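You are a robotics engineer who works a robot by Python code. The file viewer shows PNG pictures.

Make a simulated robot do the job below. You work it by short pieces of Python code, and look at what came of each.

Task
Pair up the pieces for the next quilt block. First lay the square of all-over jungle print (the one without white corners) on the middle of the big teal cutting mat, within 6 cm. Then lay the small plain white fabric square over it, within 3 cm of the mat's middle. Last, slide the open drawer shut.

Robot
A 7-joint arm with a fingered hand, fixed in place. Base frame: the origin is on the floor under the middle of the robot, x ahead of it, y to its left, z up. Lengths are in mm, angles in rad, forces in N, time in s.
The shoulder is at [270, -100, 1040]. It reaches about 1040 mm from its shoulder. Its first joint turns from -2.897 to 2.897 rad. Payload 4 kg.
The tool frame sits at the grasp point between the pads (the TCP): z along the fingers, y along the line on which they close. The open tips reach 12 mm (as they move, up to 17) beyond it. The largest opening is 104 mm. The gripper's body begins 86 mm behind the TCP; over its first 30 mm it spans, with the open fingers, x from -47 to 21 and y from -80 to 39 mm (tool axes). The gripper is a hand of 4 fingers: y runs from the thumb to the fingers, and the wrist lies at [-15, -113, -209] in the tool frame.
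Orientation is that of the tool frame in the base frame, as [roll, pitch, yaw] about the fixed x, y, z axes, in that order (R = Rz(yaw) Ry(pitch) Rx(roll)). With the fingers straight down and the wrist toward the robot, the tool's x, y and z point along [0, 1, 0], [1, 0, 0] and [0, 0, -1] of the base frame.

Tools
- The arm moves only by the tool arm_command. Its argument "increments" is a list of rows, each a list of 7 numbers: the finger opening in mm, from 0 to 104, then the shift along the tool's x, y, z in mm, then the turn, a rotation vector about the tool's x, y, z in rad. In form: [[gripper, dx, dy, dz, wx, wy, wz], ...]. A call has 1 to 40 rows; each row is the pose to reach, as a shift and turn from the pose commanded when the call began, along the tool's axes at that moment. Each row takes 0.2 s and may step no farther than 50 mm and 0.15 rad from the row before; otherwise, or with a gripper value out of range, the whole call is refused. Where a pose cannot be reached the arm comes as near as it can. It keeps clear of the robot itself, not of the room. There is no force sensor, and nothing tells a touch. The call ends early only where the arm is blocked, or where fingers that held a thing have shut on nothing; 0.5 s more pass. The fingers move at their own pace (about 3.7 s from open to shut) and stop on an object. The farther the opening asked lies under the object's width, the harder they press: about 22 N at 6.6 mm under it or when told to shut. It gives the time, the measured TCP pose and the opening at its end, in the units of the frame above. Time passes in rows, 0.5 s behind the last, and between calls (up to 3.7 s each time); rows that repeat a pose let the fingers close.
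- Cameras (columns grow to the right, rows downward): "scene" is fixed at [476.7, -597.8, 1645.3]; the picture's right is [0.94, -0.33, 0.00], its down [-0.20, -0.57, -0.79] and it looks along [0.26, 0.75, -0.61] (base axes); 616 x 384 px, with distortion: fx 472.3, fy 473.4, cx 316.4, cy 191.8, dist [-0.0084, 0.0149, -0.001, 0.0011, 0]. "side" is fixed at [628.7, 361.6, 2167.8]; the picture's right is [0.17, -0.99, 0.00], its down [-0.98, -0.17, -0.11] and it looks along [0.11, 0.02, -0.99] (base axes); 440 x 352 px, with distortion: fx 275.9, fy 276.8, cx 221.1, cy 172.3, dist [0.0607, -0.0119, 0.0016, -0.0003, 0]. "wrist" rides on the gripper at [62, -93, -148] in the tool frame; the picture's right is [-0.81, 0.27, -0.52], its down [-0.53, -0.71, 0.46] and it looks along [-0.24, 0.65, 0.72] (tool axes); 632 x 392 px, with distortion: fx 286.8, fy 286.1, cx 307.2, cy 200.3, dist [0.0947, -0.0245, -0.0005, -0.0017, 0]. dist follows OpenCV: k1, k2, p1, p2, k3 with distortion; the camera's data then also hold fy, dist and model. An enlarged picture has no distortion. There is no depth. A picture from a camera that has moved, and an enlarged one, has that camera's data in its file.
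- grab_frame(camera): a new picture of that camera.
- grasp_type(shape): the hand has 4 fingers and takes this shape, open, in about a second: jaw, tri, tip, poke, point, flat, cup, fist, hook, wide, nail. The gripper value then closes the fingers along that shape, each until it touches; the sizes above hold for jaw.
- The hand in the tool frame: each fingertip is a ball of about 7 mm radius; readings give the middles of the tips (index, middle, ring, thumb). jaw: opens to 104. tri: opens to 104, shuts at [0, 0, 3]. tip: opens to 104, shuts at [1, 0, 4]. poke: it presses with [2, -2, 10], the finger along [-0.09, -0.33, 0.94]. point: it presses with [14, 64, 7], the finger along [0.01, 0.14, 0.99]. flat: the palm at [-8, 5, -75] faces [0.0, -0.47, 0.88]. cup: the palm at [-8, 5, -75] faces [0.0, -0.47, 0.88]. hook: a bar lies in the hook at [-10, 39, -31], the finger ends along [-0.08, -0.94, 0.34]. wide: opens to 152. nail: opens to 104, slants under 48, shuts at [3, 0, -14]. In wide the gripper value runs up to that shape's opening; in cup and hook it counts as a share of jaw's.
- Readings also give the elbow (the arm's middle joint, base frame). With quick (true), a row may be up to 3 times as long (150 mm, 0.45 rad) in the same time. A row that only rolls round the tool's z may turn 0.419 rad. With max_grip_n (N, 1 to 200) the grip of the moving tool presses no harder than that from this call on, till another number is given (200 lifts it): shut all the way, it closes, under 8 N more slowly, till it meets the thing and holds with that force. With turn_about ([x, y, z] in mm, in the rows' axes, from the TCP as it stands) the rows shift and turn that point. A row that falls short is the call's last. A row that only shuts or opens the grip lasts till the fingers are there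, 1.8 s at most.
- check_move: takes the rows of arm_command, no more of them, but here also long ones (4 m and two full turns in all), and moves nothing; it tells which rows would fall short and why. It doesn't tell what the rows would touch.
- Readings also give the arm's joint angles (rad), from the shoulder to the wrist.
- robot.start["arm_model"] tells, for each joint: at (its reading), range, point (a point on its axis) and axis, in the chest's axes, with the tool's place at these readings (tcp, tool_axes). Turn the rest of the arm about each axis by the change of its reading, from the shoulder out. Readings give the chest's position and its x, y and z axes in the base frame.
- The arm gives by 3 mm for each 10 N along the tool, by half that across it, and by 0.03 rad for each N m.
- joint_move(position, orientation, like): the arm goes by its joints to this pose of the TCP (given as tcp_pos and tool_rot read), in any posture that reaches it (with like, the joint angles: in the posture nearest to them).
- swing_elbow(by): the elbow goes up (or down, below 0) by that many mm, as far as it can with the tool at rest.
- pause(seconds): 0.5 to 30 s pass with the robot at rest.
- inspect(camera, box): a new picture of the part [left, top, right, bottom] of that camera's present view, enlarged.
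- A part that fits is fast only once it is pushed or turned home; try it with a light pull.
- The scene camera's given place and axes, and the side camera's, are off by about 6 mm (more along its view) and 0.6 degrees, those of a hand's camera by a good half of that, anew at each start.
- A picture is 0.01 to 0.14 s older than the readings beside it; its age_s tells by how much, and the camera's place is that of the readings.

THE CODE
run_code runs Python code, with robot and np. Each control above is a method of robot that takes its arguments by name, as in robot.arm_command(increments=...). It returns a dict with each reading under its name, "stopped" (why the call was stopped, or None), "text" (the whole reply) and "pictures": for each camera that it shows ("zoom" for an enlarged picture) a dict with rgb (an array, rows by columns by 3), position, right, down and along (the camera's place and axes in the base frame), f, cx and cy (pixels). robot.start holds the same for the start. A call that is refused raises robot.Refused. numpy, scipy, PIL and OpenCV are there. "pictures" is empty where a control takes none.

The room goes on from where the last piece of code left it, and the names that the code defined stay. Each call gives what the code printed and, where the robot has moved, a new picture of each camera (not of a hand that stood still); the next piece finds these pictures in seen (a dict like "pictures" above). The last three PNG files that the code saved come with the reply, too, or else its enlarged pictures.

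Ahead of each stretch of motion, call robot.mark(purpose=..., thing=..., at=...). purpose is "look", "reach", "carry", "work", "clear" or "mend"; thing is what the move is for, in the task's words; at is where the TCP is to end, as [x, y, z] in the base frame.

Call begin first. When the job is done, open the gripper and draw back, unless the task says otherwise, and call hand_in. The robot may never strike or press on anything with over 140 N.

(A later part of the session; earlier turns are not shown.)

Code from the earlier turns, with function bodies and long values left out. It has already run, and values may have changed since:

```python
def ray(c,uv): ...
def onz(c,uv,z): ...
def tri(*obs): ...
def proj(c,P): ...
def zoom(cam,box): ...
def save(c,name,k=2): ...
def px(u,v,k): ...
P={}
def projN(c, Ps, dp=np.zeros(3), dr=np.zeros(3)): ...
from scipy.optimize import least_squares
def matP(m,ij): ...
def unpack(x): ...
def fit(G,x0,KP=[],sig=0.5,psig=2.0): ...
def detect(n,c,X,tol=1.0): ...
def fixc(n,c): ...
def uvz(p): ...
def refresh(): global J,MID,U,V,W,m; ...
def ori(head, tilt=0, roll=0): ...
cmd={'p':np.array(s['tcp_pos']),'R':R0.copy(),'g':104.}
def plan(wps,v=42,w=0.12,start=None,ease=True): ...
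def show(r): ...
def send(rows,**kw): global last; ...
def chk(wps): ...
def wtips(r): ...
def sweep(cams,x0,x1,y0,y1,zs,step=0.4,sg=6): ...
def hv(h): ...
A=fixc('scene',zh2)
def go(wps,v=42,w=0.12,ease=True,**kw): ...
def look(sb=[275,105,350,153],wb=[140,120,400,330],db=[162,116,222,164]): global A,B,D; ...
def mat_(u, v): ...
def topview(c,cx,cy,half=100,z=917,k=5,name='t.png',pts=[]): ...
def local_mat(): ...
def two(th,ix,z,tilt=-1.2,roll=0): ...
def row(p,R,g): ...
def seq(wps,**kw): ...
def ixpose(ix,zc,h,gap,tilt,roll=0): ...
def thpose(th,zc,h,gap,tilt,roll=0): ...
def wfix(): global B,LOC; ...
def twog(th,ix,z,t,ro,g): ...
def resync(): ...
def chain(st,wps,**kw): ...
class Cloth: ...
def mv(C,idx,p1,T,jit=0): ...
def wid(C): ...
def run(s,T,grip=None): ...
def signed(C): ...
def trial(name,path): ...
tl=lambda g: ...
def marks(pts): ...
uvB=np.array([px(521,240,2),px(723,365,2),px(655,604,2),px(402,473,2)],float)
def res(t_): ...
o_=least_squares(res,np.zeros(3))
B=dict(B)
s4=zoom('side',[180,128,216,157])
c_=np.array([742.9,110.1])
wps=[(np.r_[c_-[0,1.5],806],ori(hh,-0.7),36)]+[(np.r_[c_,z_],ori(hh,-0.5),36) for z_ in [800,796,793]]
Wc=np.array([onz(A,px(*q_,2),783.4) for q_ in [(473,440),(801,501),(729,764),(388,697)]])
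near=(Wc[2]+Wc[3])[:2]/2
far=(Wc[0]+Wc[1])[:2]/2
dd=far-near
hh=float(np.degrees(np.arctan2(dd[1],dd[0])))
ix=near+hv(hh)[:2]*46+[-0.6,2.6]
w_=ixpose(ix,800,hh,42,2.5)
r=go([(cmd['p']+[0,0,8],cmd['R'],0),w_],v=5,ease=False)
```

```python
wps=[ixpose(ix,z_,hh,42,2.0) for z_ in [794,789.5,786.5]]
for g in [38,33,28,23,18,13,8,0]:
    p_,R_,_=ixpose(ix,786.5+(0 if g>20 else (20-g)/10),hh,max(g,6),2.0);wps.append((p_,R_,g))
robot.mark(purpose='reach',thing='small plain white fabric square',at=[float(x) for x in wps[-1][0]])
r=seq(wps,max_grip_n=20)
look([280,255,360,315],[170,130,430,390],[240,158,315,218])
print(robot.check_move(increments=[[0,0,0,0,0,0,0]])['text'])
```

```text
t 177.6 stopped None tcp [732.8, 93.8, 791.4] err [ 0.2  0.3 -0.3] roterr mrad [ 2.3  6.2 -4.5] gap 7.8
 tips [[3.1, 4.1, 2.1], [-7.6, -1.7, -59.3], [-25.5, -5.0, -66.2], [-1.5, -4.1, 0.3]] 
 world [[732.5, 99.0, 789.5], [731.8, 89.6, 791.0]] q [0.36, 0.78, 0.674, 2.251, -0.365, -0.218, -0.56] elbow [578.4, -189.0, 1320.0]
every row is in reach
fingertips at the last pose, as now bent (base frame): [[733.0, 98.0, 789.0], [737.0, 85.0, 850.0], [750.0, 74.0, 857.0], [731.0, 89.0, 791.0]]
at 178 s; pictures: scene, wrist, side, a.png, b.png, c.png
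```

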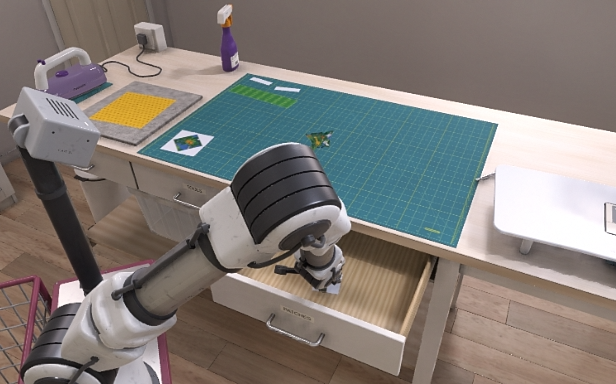

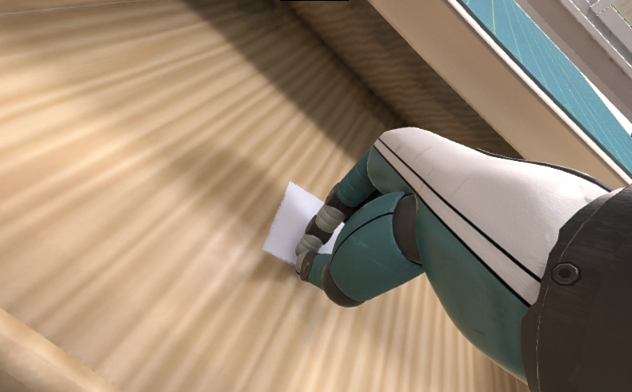

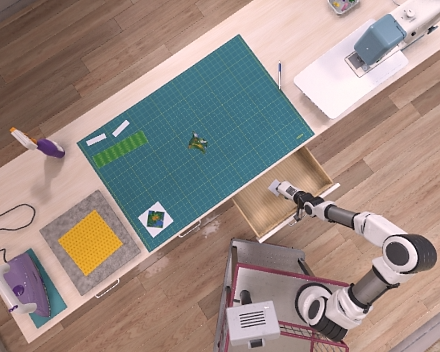

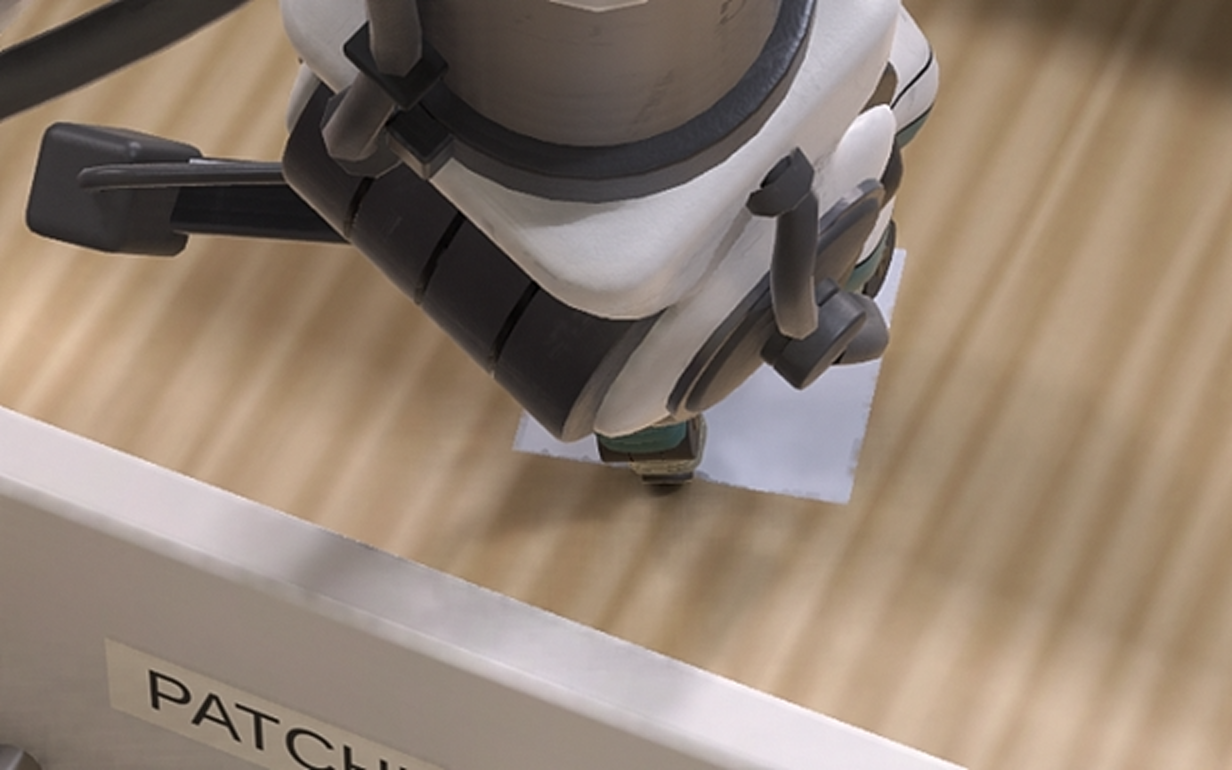

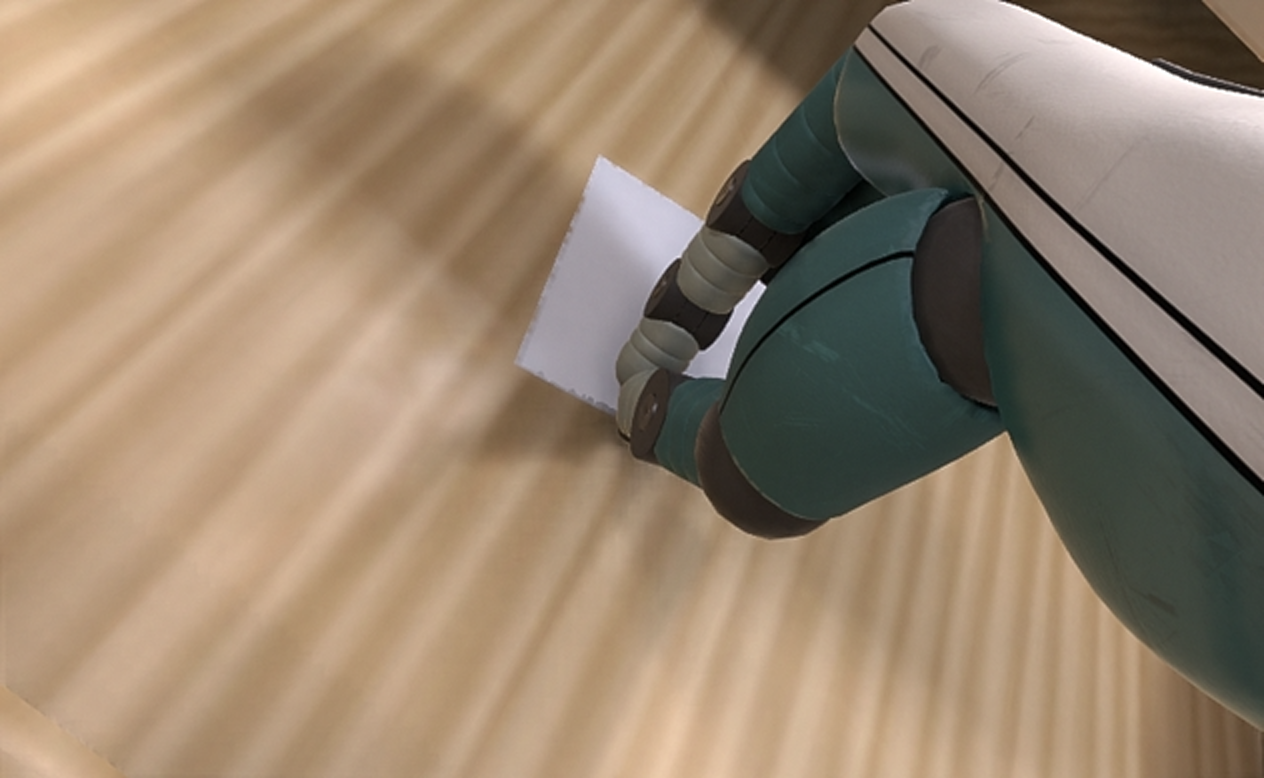

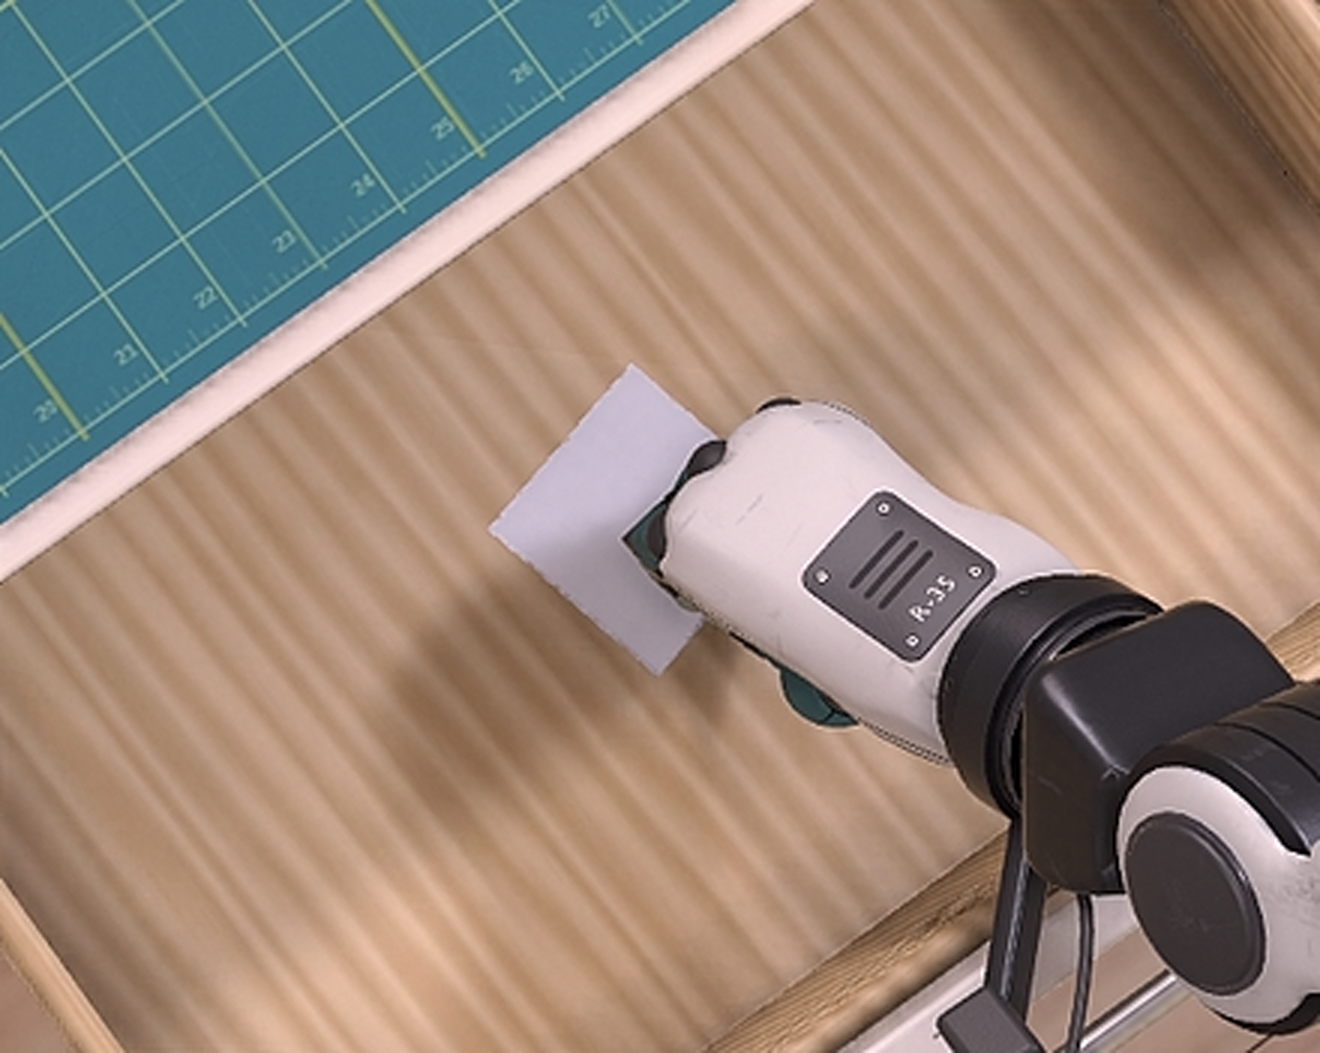

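```python
Wc=np.array([onz(D,px(489,529,3),783.4)]+[onz(A,px(*q_,2),783.4) for q_ in [(906,251),(848,503),(513,448)]]);print(Wc,Wc.mean(0),uvz(Wc.mean(0)))
near=(Wc[2]+Wc[3])[:2]/2;far=(Wc[0]+Wc[1])[:2]/2;dd=far-near;hh=float(np.degrees(np.arctan2(dd[1],dd[0])));print(hh,np.linalg.norm(dd))
ix=near+hv(hh)[:2]*55+[-1.8,1.0]
w_=ixpose(ix,799,hh,43,0.8)
robot.mark(purpose='mend',thing='small plain white fabric square',at=[float(x) for x in w_[0]])
r=go([(cmd['p']+[0,0,9],cmd['R'],0),w_],v=5,ease=False)
look([285,245,365,305],[170,130,430,390],[240,158,315,218])
marks([np.r_[t_[:2],783.4] for t_ in wtips(r)[[3,0]]])
```

```text
[[739.8 154.6 783.4]
 [793.2 121.2 783.4]
 [760.   67.9 783.4]
 [706.5 101.2 783.4]] [749.9 111.2 783.4] [ 639.1 -111.3  783.4]
58.110015160737696 62.88000628121399
t 180.1 stopped None tcp [746.6, 109.0, 800.8] err [ 1.   0.7 -1.3] roterr mrad [-1.6  5.   1.1] gap 43.5
 tips [[-0.8, 28.7, 4.4], [-8.6, -2.9, -47.6], [-25.1, -6.6, -54.7], [-0.6, -28.4, 3.0]] 
 world [[762.5, 133.0, 796.8], [732.1, 84.6, 797.4]] q [0.328, 0.775, 0.686, 2.194, -0.358, -0.147, -0.548] elbow [582.4, -178.3, 1322.1]
at 180 s; pictures: scene, wrist, side, c.png, a.png, b.png
```

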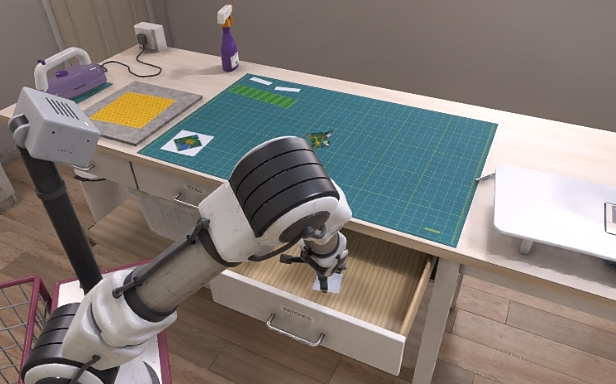

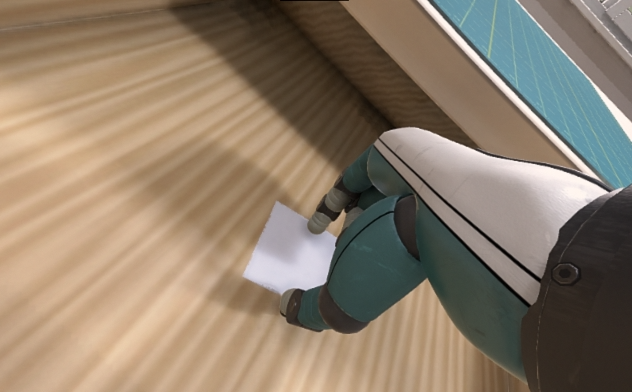

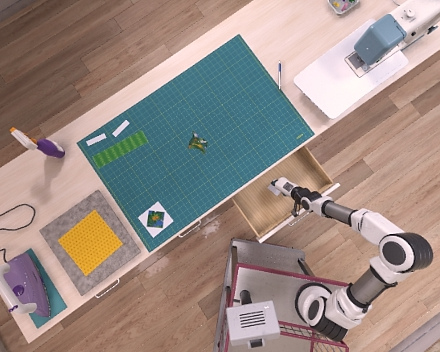

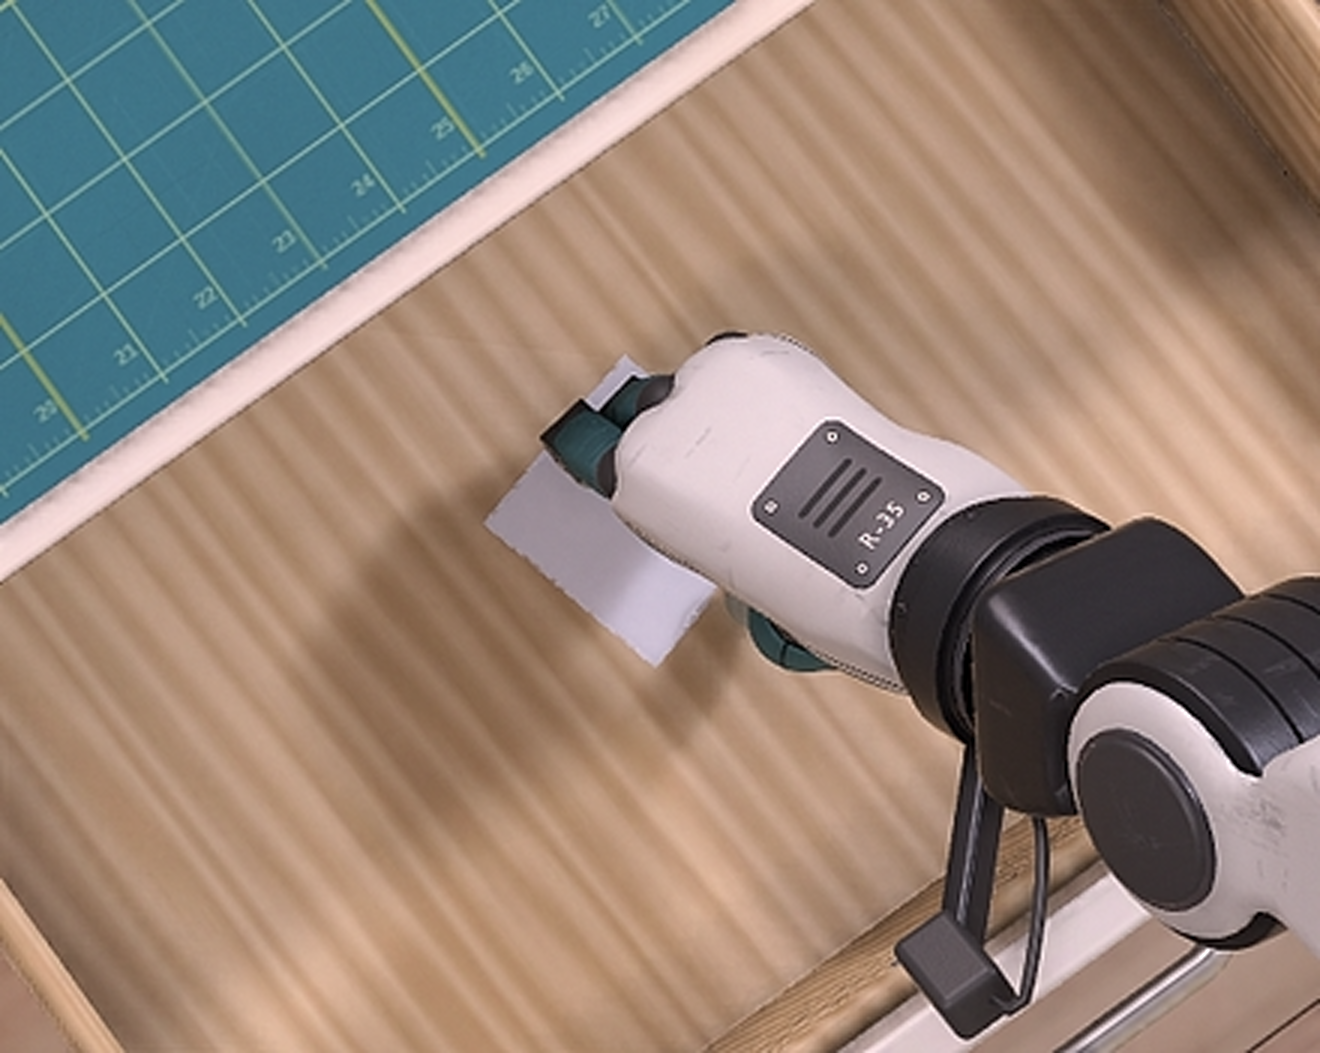

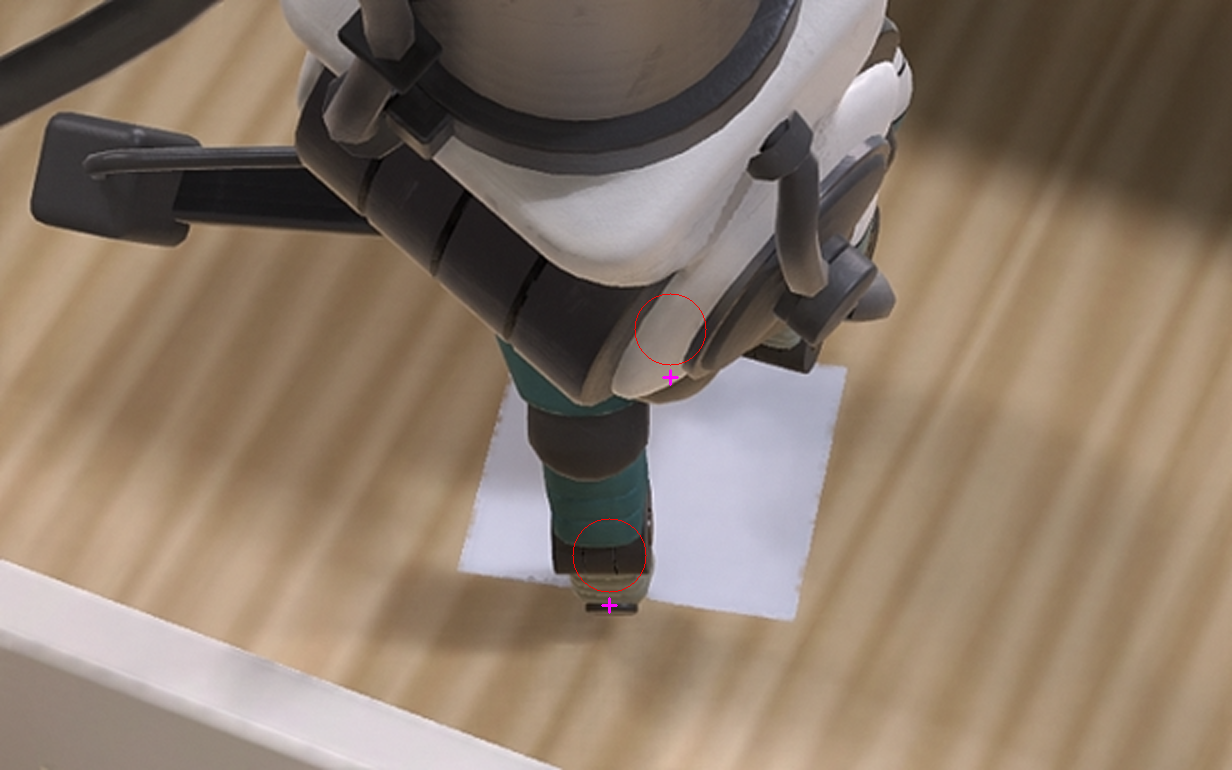

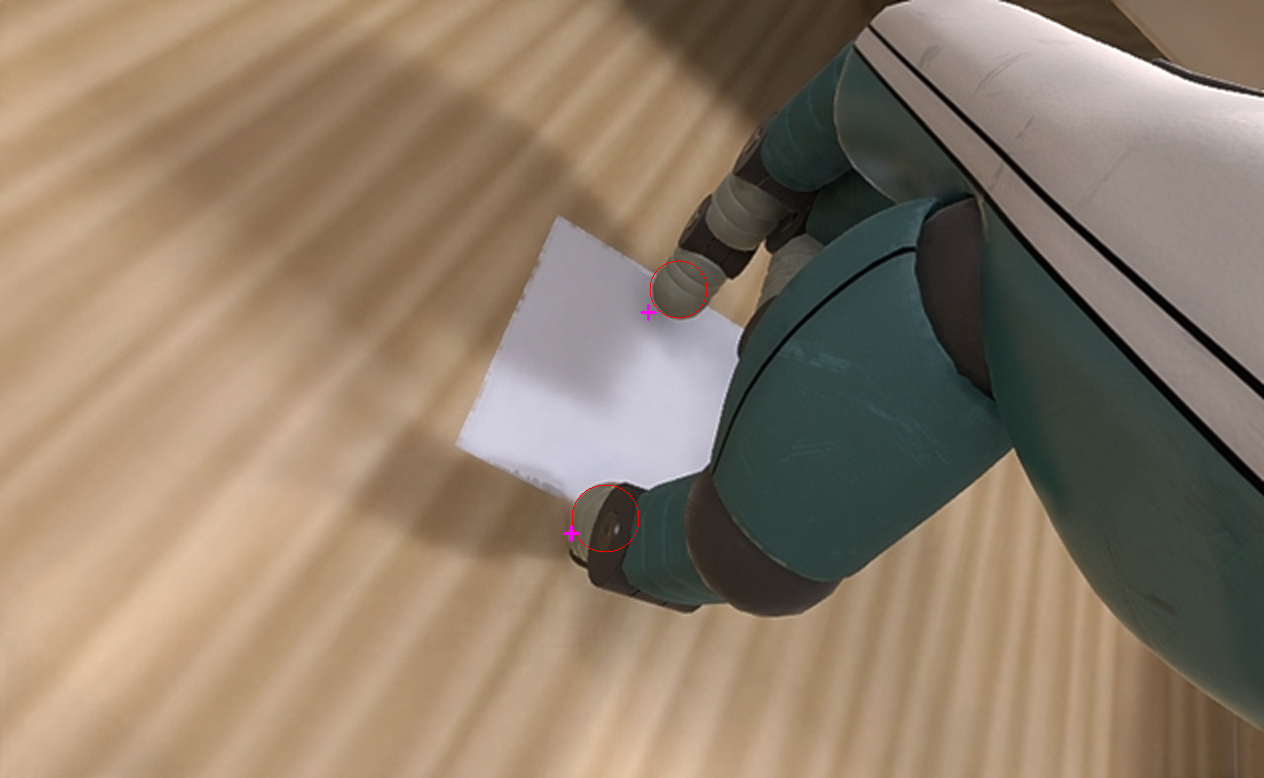

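```python
c_=cmd['p'][:2]+hv(hh)[:2]*2.5
robot.mark(purpose='reach',thing='small plain white fabric square',at=[float(c_[0]),float(c_[1]),788])
r=seq([(np.r_[c_,z_],ori(hh,1.0),43) for z_ in [796.5,791.5,787.5]])
look([285,245,365,305],[240,200,360,340],[240,158,315,218])
print(robot.check_move(increments=[[43,0,0,0,0,0,0]])['text'])
```

```text
t 181.0 stopped None tcp [748.2, 110.0, 793.2] err [ 1.3 -0.4  5.7] roterr mrad [5.9 3.  2.1] gap 44.5
 tips [[-0.1, 28.2, 3.3], [-8.6, -2.9, -47.6], [-25.1, -6.6, -54.7], [0.3, -30.0, 0.6]] 
 world [[763.2, 133.9, 790.2], [732.0, 84.7, 792.3]] q [0.307, 0.789, 0.667, 2.182, -0.356, -0.152, -0.552] elbow [583.7, -173.8, 1314.3]
every row is in reach
fingertips at the last pose, as now bent (base frame): [[762.0, 134.0, 784.0], [753.0, 102.0, 834.0], [764.0, 90.0, 842.0], [731.0, 85.0, 784.0]]
at 181 s; pictures: scene, wrist, side, a.png, b.png, c.png
```

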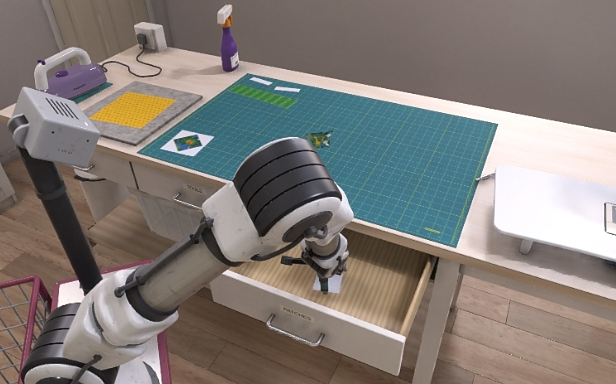

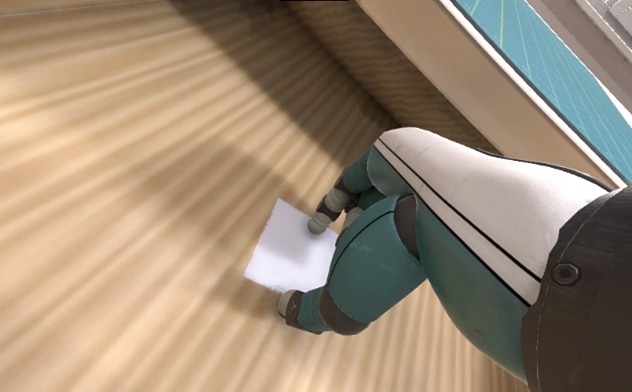

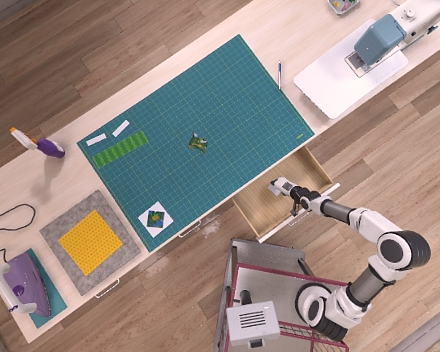

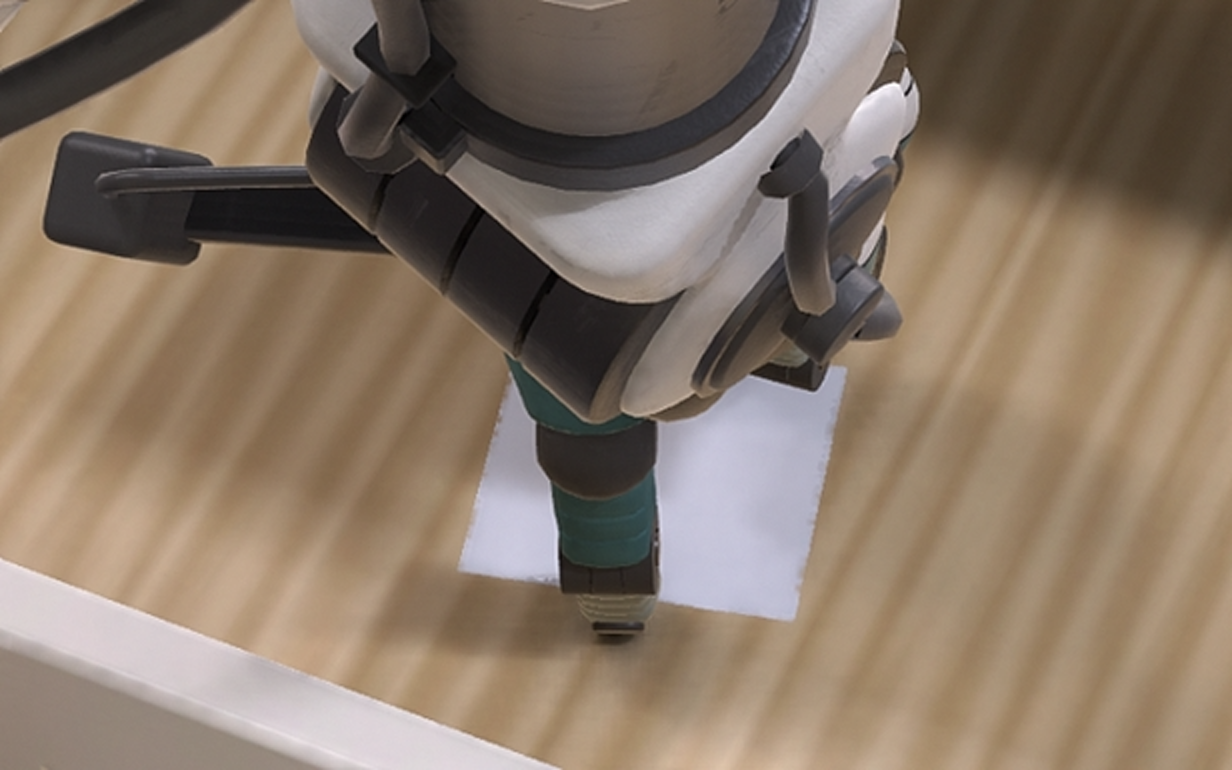

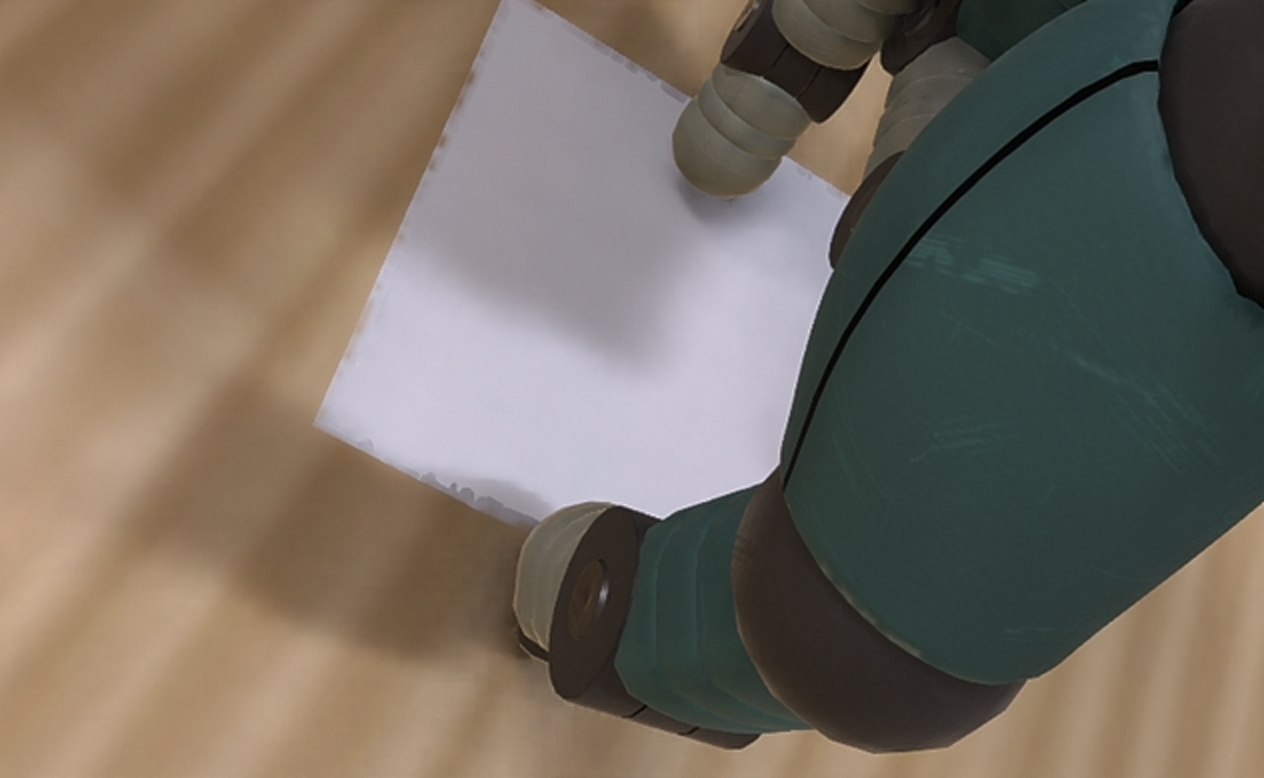

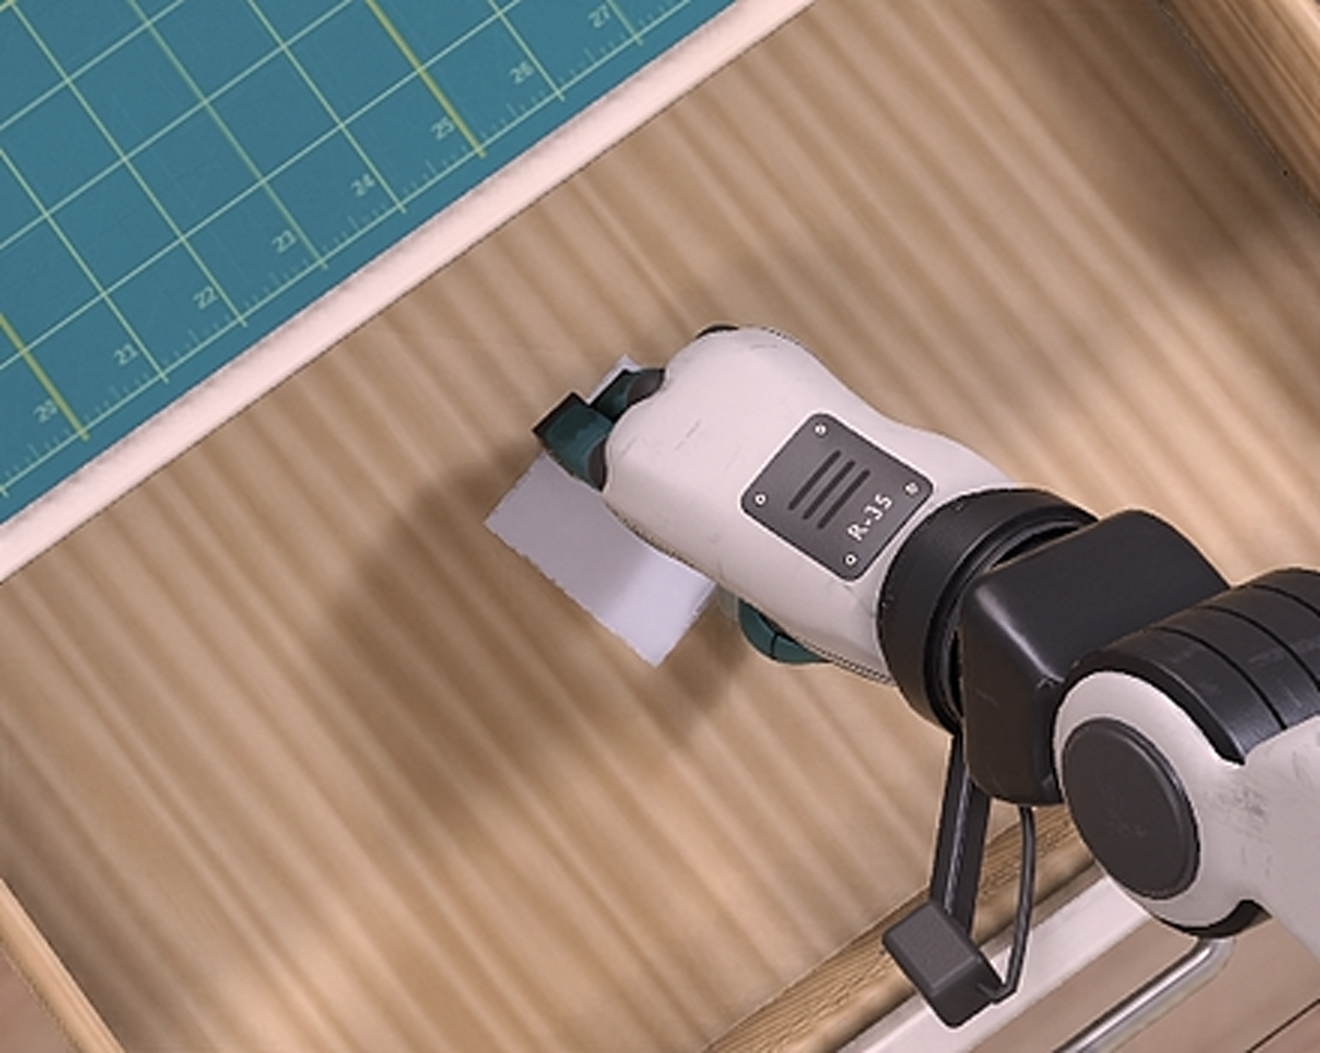

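```python
wps=[(np.r_[c_,787.8],ori(hh,-1.2),43)]
for g in [39.5,36,32,28,23,18,13,8,0]:
    wps.append((np.r_[c_-hv(hh)[:2]*(43-max(g,6))/2,float(np.interp(g,[5,28],[790,787.8]))],ori(hh,float(np.interp(g,[5,25,43],[-3.5,-2,-1.2]))),g))
robot.mark(purpose='reach',thing='small plain white fabric square',at=[float(x) for x in wps[-1][0]])
r=seq(wps,max_grip_n=22)
look([285,245,365,305],[240,200,360,340],[240,158,315,218])
print(robot.check_move(increments=[[0,0,0,0,0,0,0]])['text'])
```

```text
t 183.4 stopped None tcp [737.6, 94.2, 793.0] err [ 0.5 -0.5  3. ] roterr mrad [-4.5 -0.1 -2. ] gap 4.7
 tips [[2.6, 4.7, 2.2], [-8.8, -4.0, -51.9], [-24.8, -7.3, -58.8], [-0.4, -6.9, 2.1]] 
 world [[737.8, 99.5, 790.5], [734.2, 88.0, 791.3]] q [0.288, 0.752, 0.632, 2.194, -0.344, -0.098, -0.548] elbow [577.8, -166.3, 1327.0]
every row is in reach
fingertips at the last pose, as now bent (base frame): [[738.0, 99.0, 785.0], [745.0, 90.0, 837.0], [757.0, 78.0, 845.0], [734.0, 88.0, 786.0]]
at 184 s; pictures: scene, wrist, side, a.png, b.png, c.png
```

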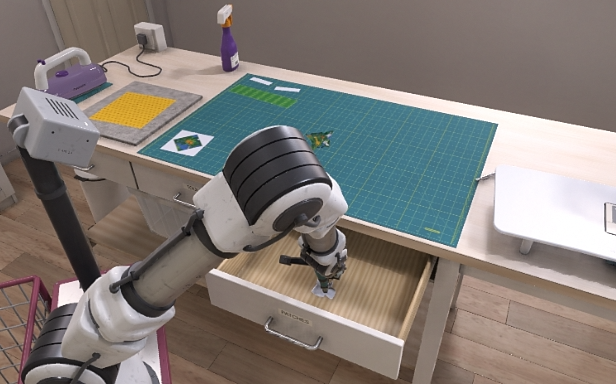

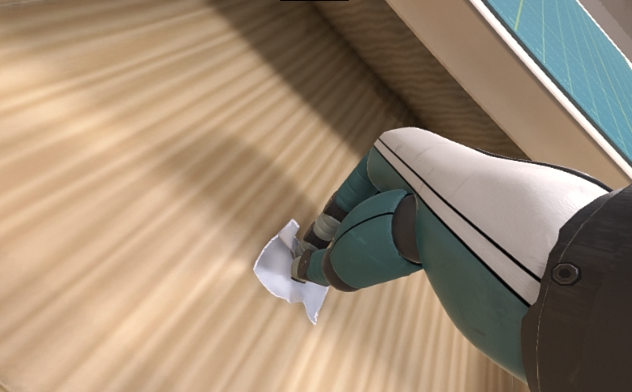

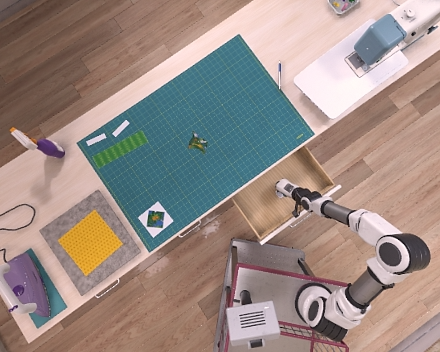

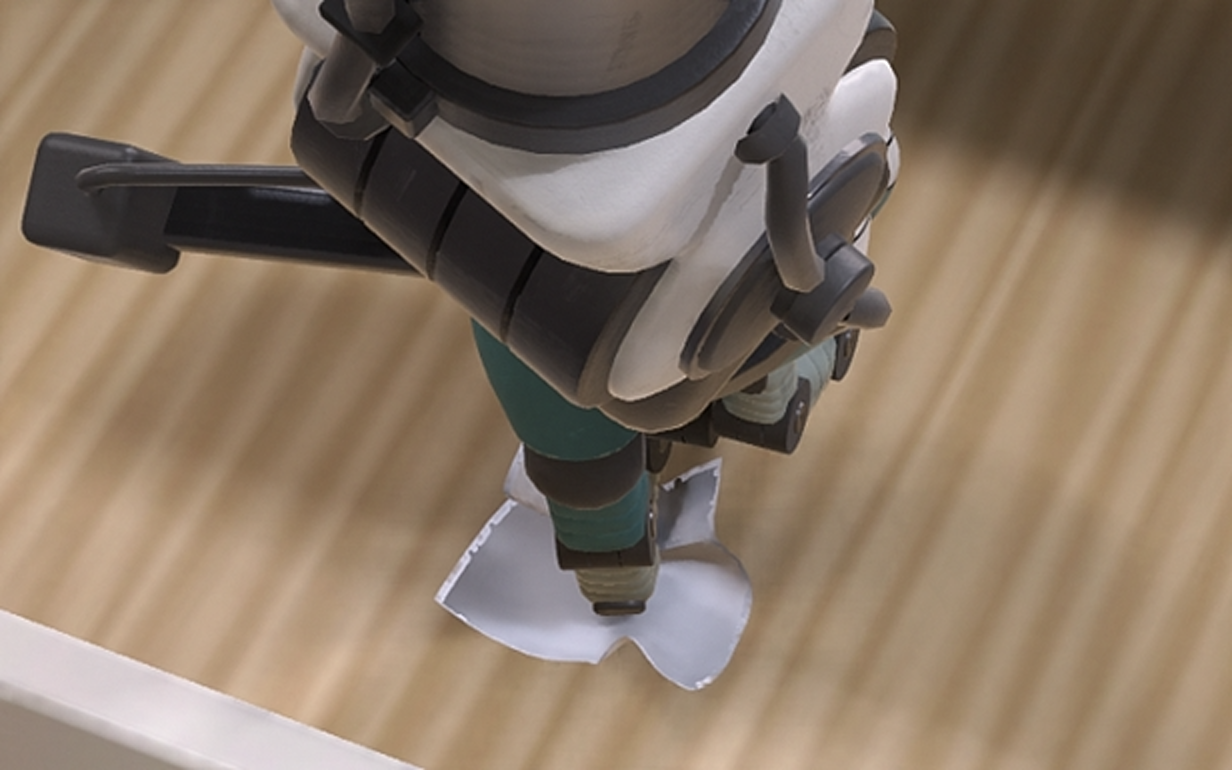

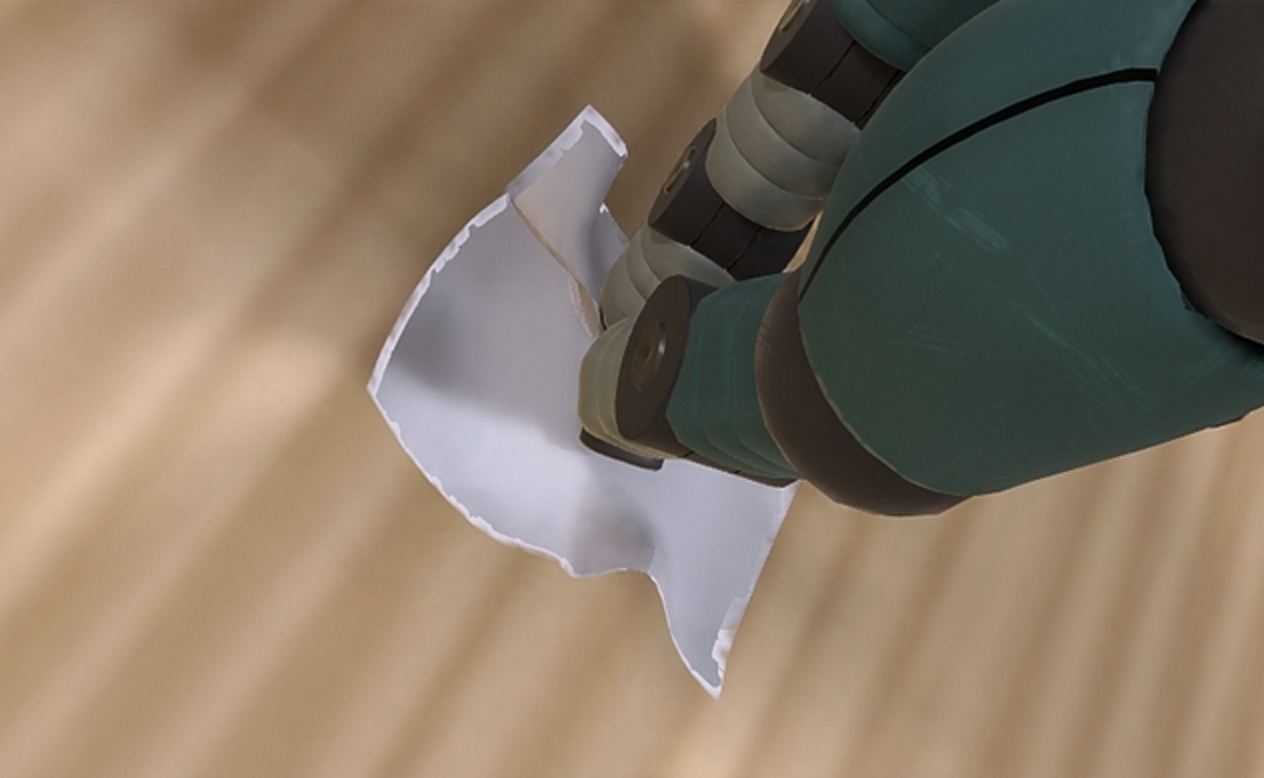

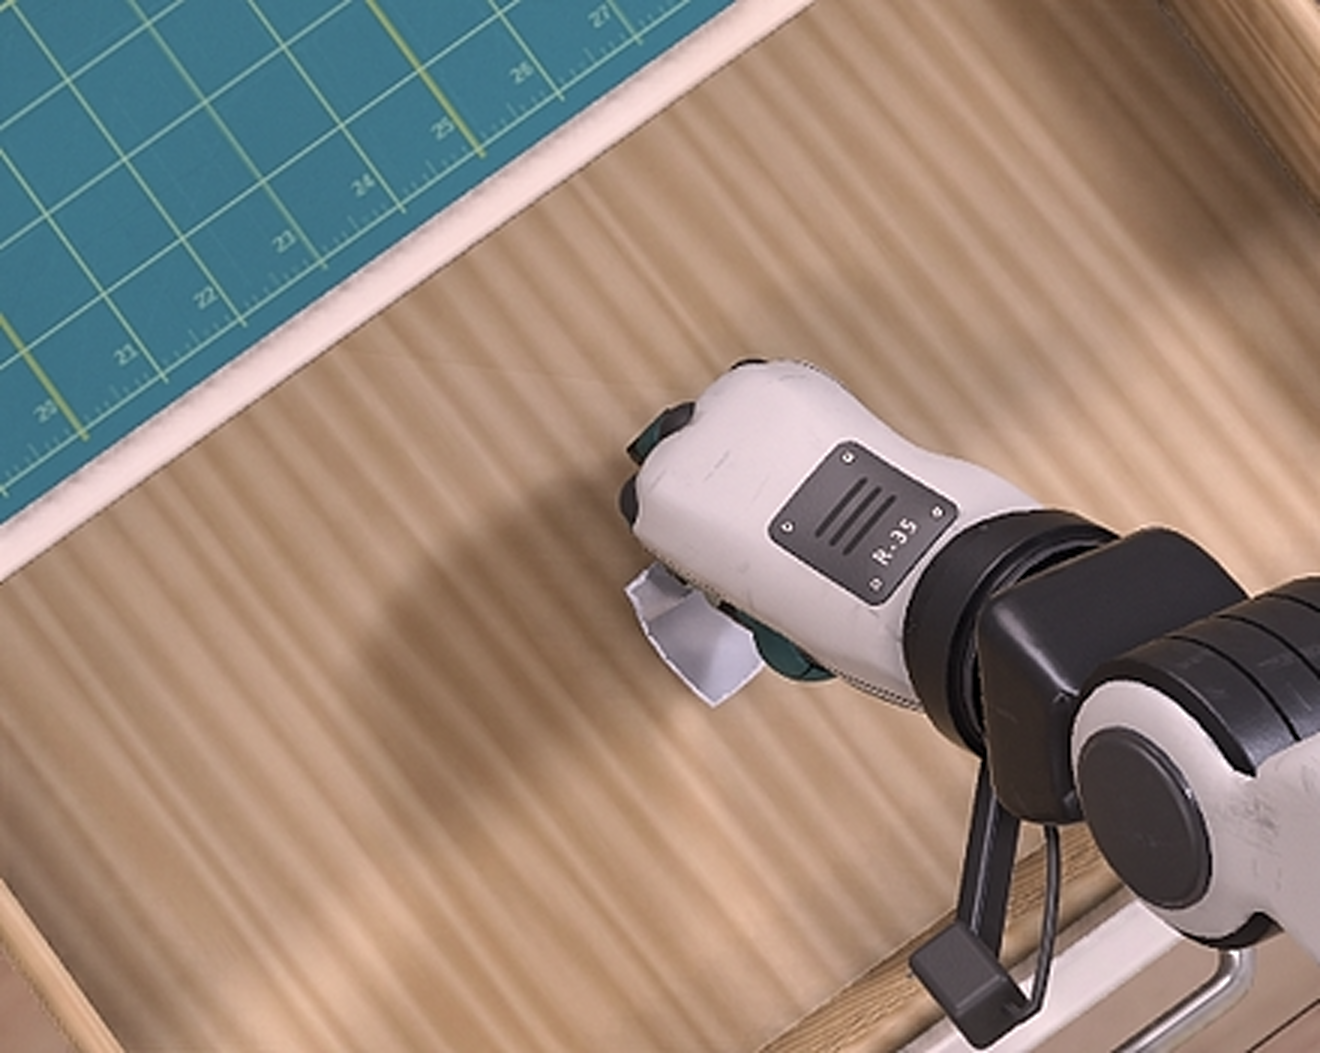

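```python
p_=cmd['p'].copy();R_=cmd['R'].copy()
robot.mark(purpose='carry',thing='small plain white fabric square',at=[float(p_[0]),float(p_[1]),float(p_[2]+22)])
r=seq([(p_+[0,0,z_],R_,0) for z_ in [3,8,15,22]])
look([285,245,365,305],[240,200,360,340],[240,158,315,218])
```

```text
t 185.0 stopped None tcp [738.7, 93.7, 811.0] err [ 1.6 -1.  -1. ] roterr mrad [ 0.5  2.  -0.1] gap 0.0
 tips [[2.0, 3.9, 4.2], [-8.9, -2.6, -56.4], [-25.4, -6.3, -64.3], [-3.2, -5.2, 2.2]] 
 world [[738.9, 97.8, 806.6], [738.6, 87.5, 809.1]] q [0.316, 0.717, 0.67, 2.196, -0.339, -0.056, -0.536] elbow [566.1, -170.7, 1339.8]
at 185 s; pictures: scene, wrist, side, a.png, b.png, c.png
```

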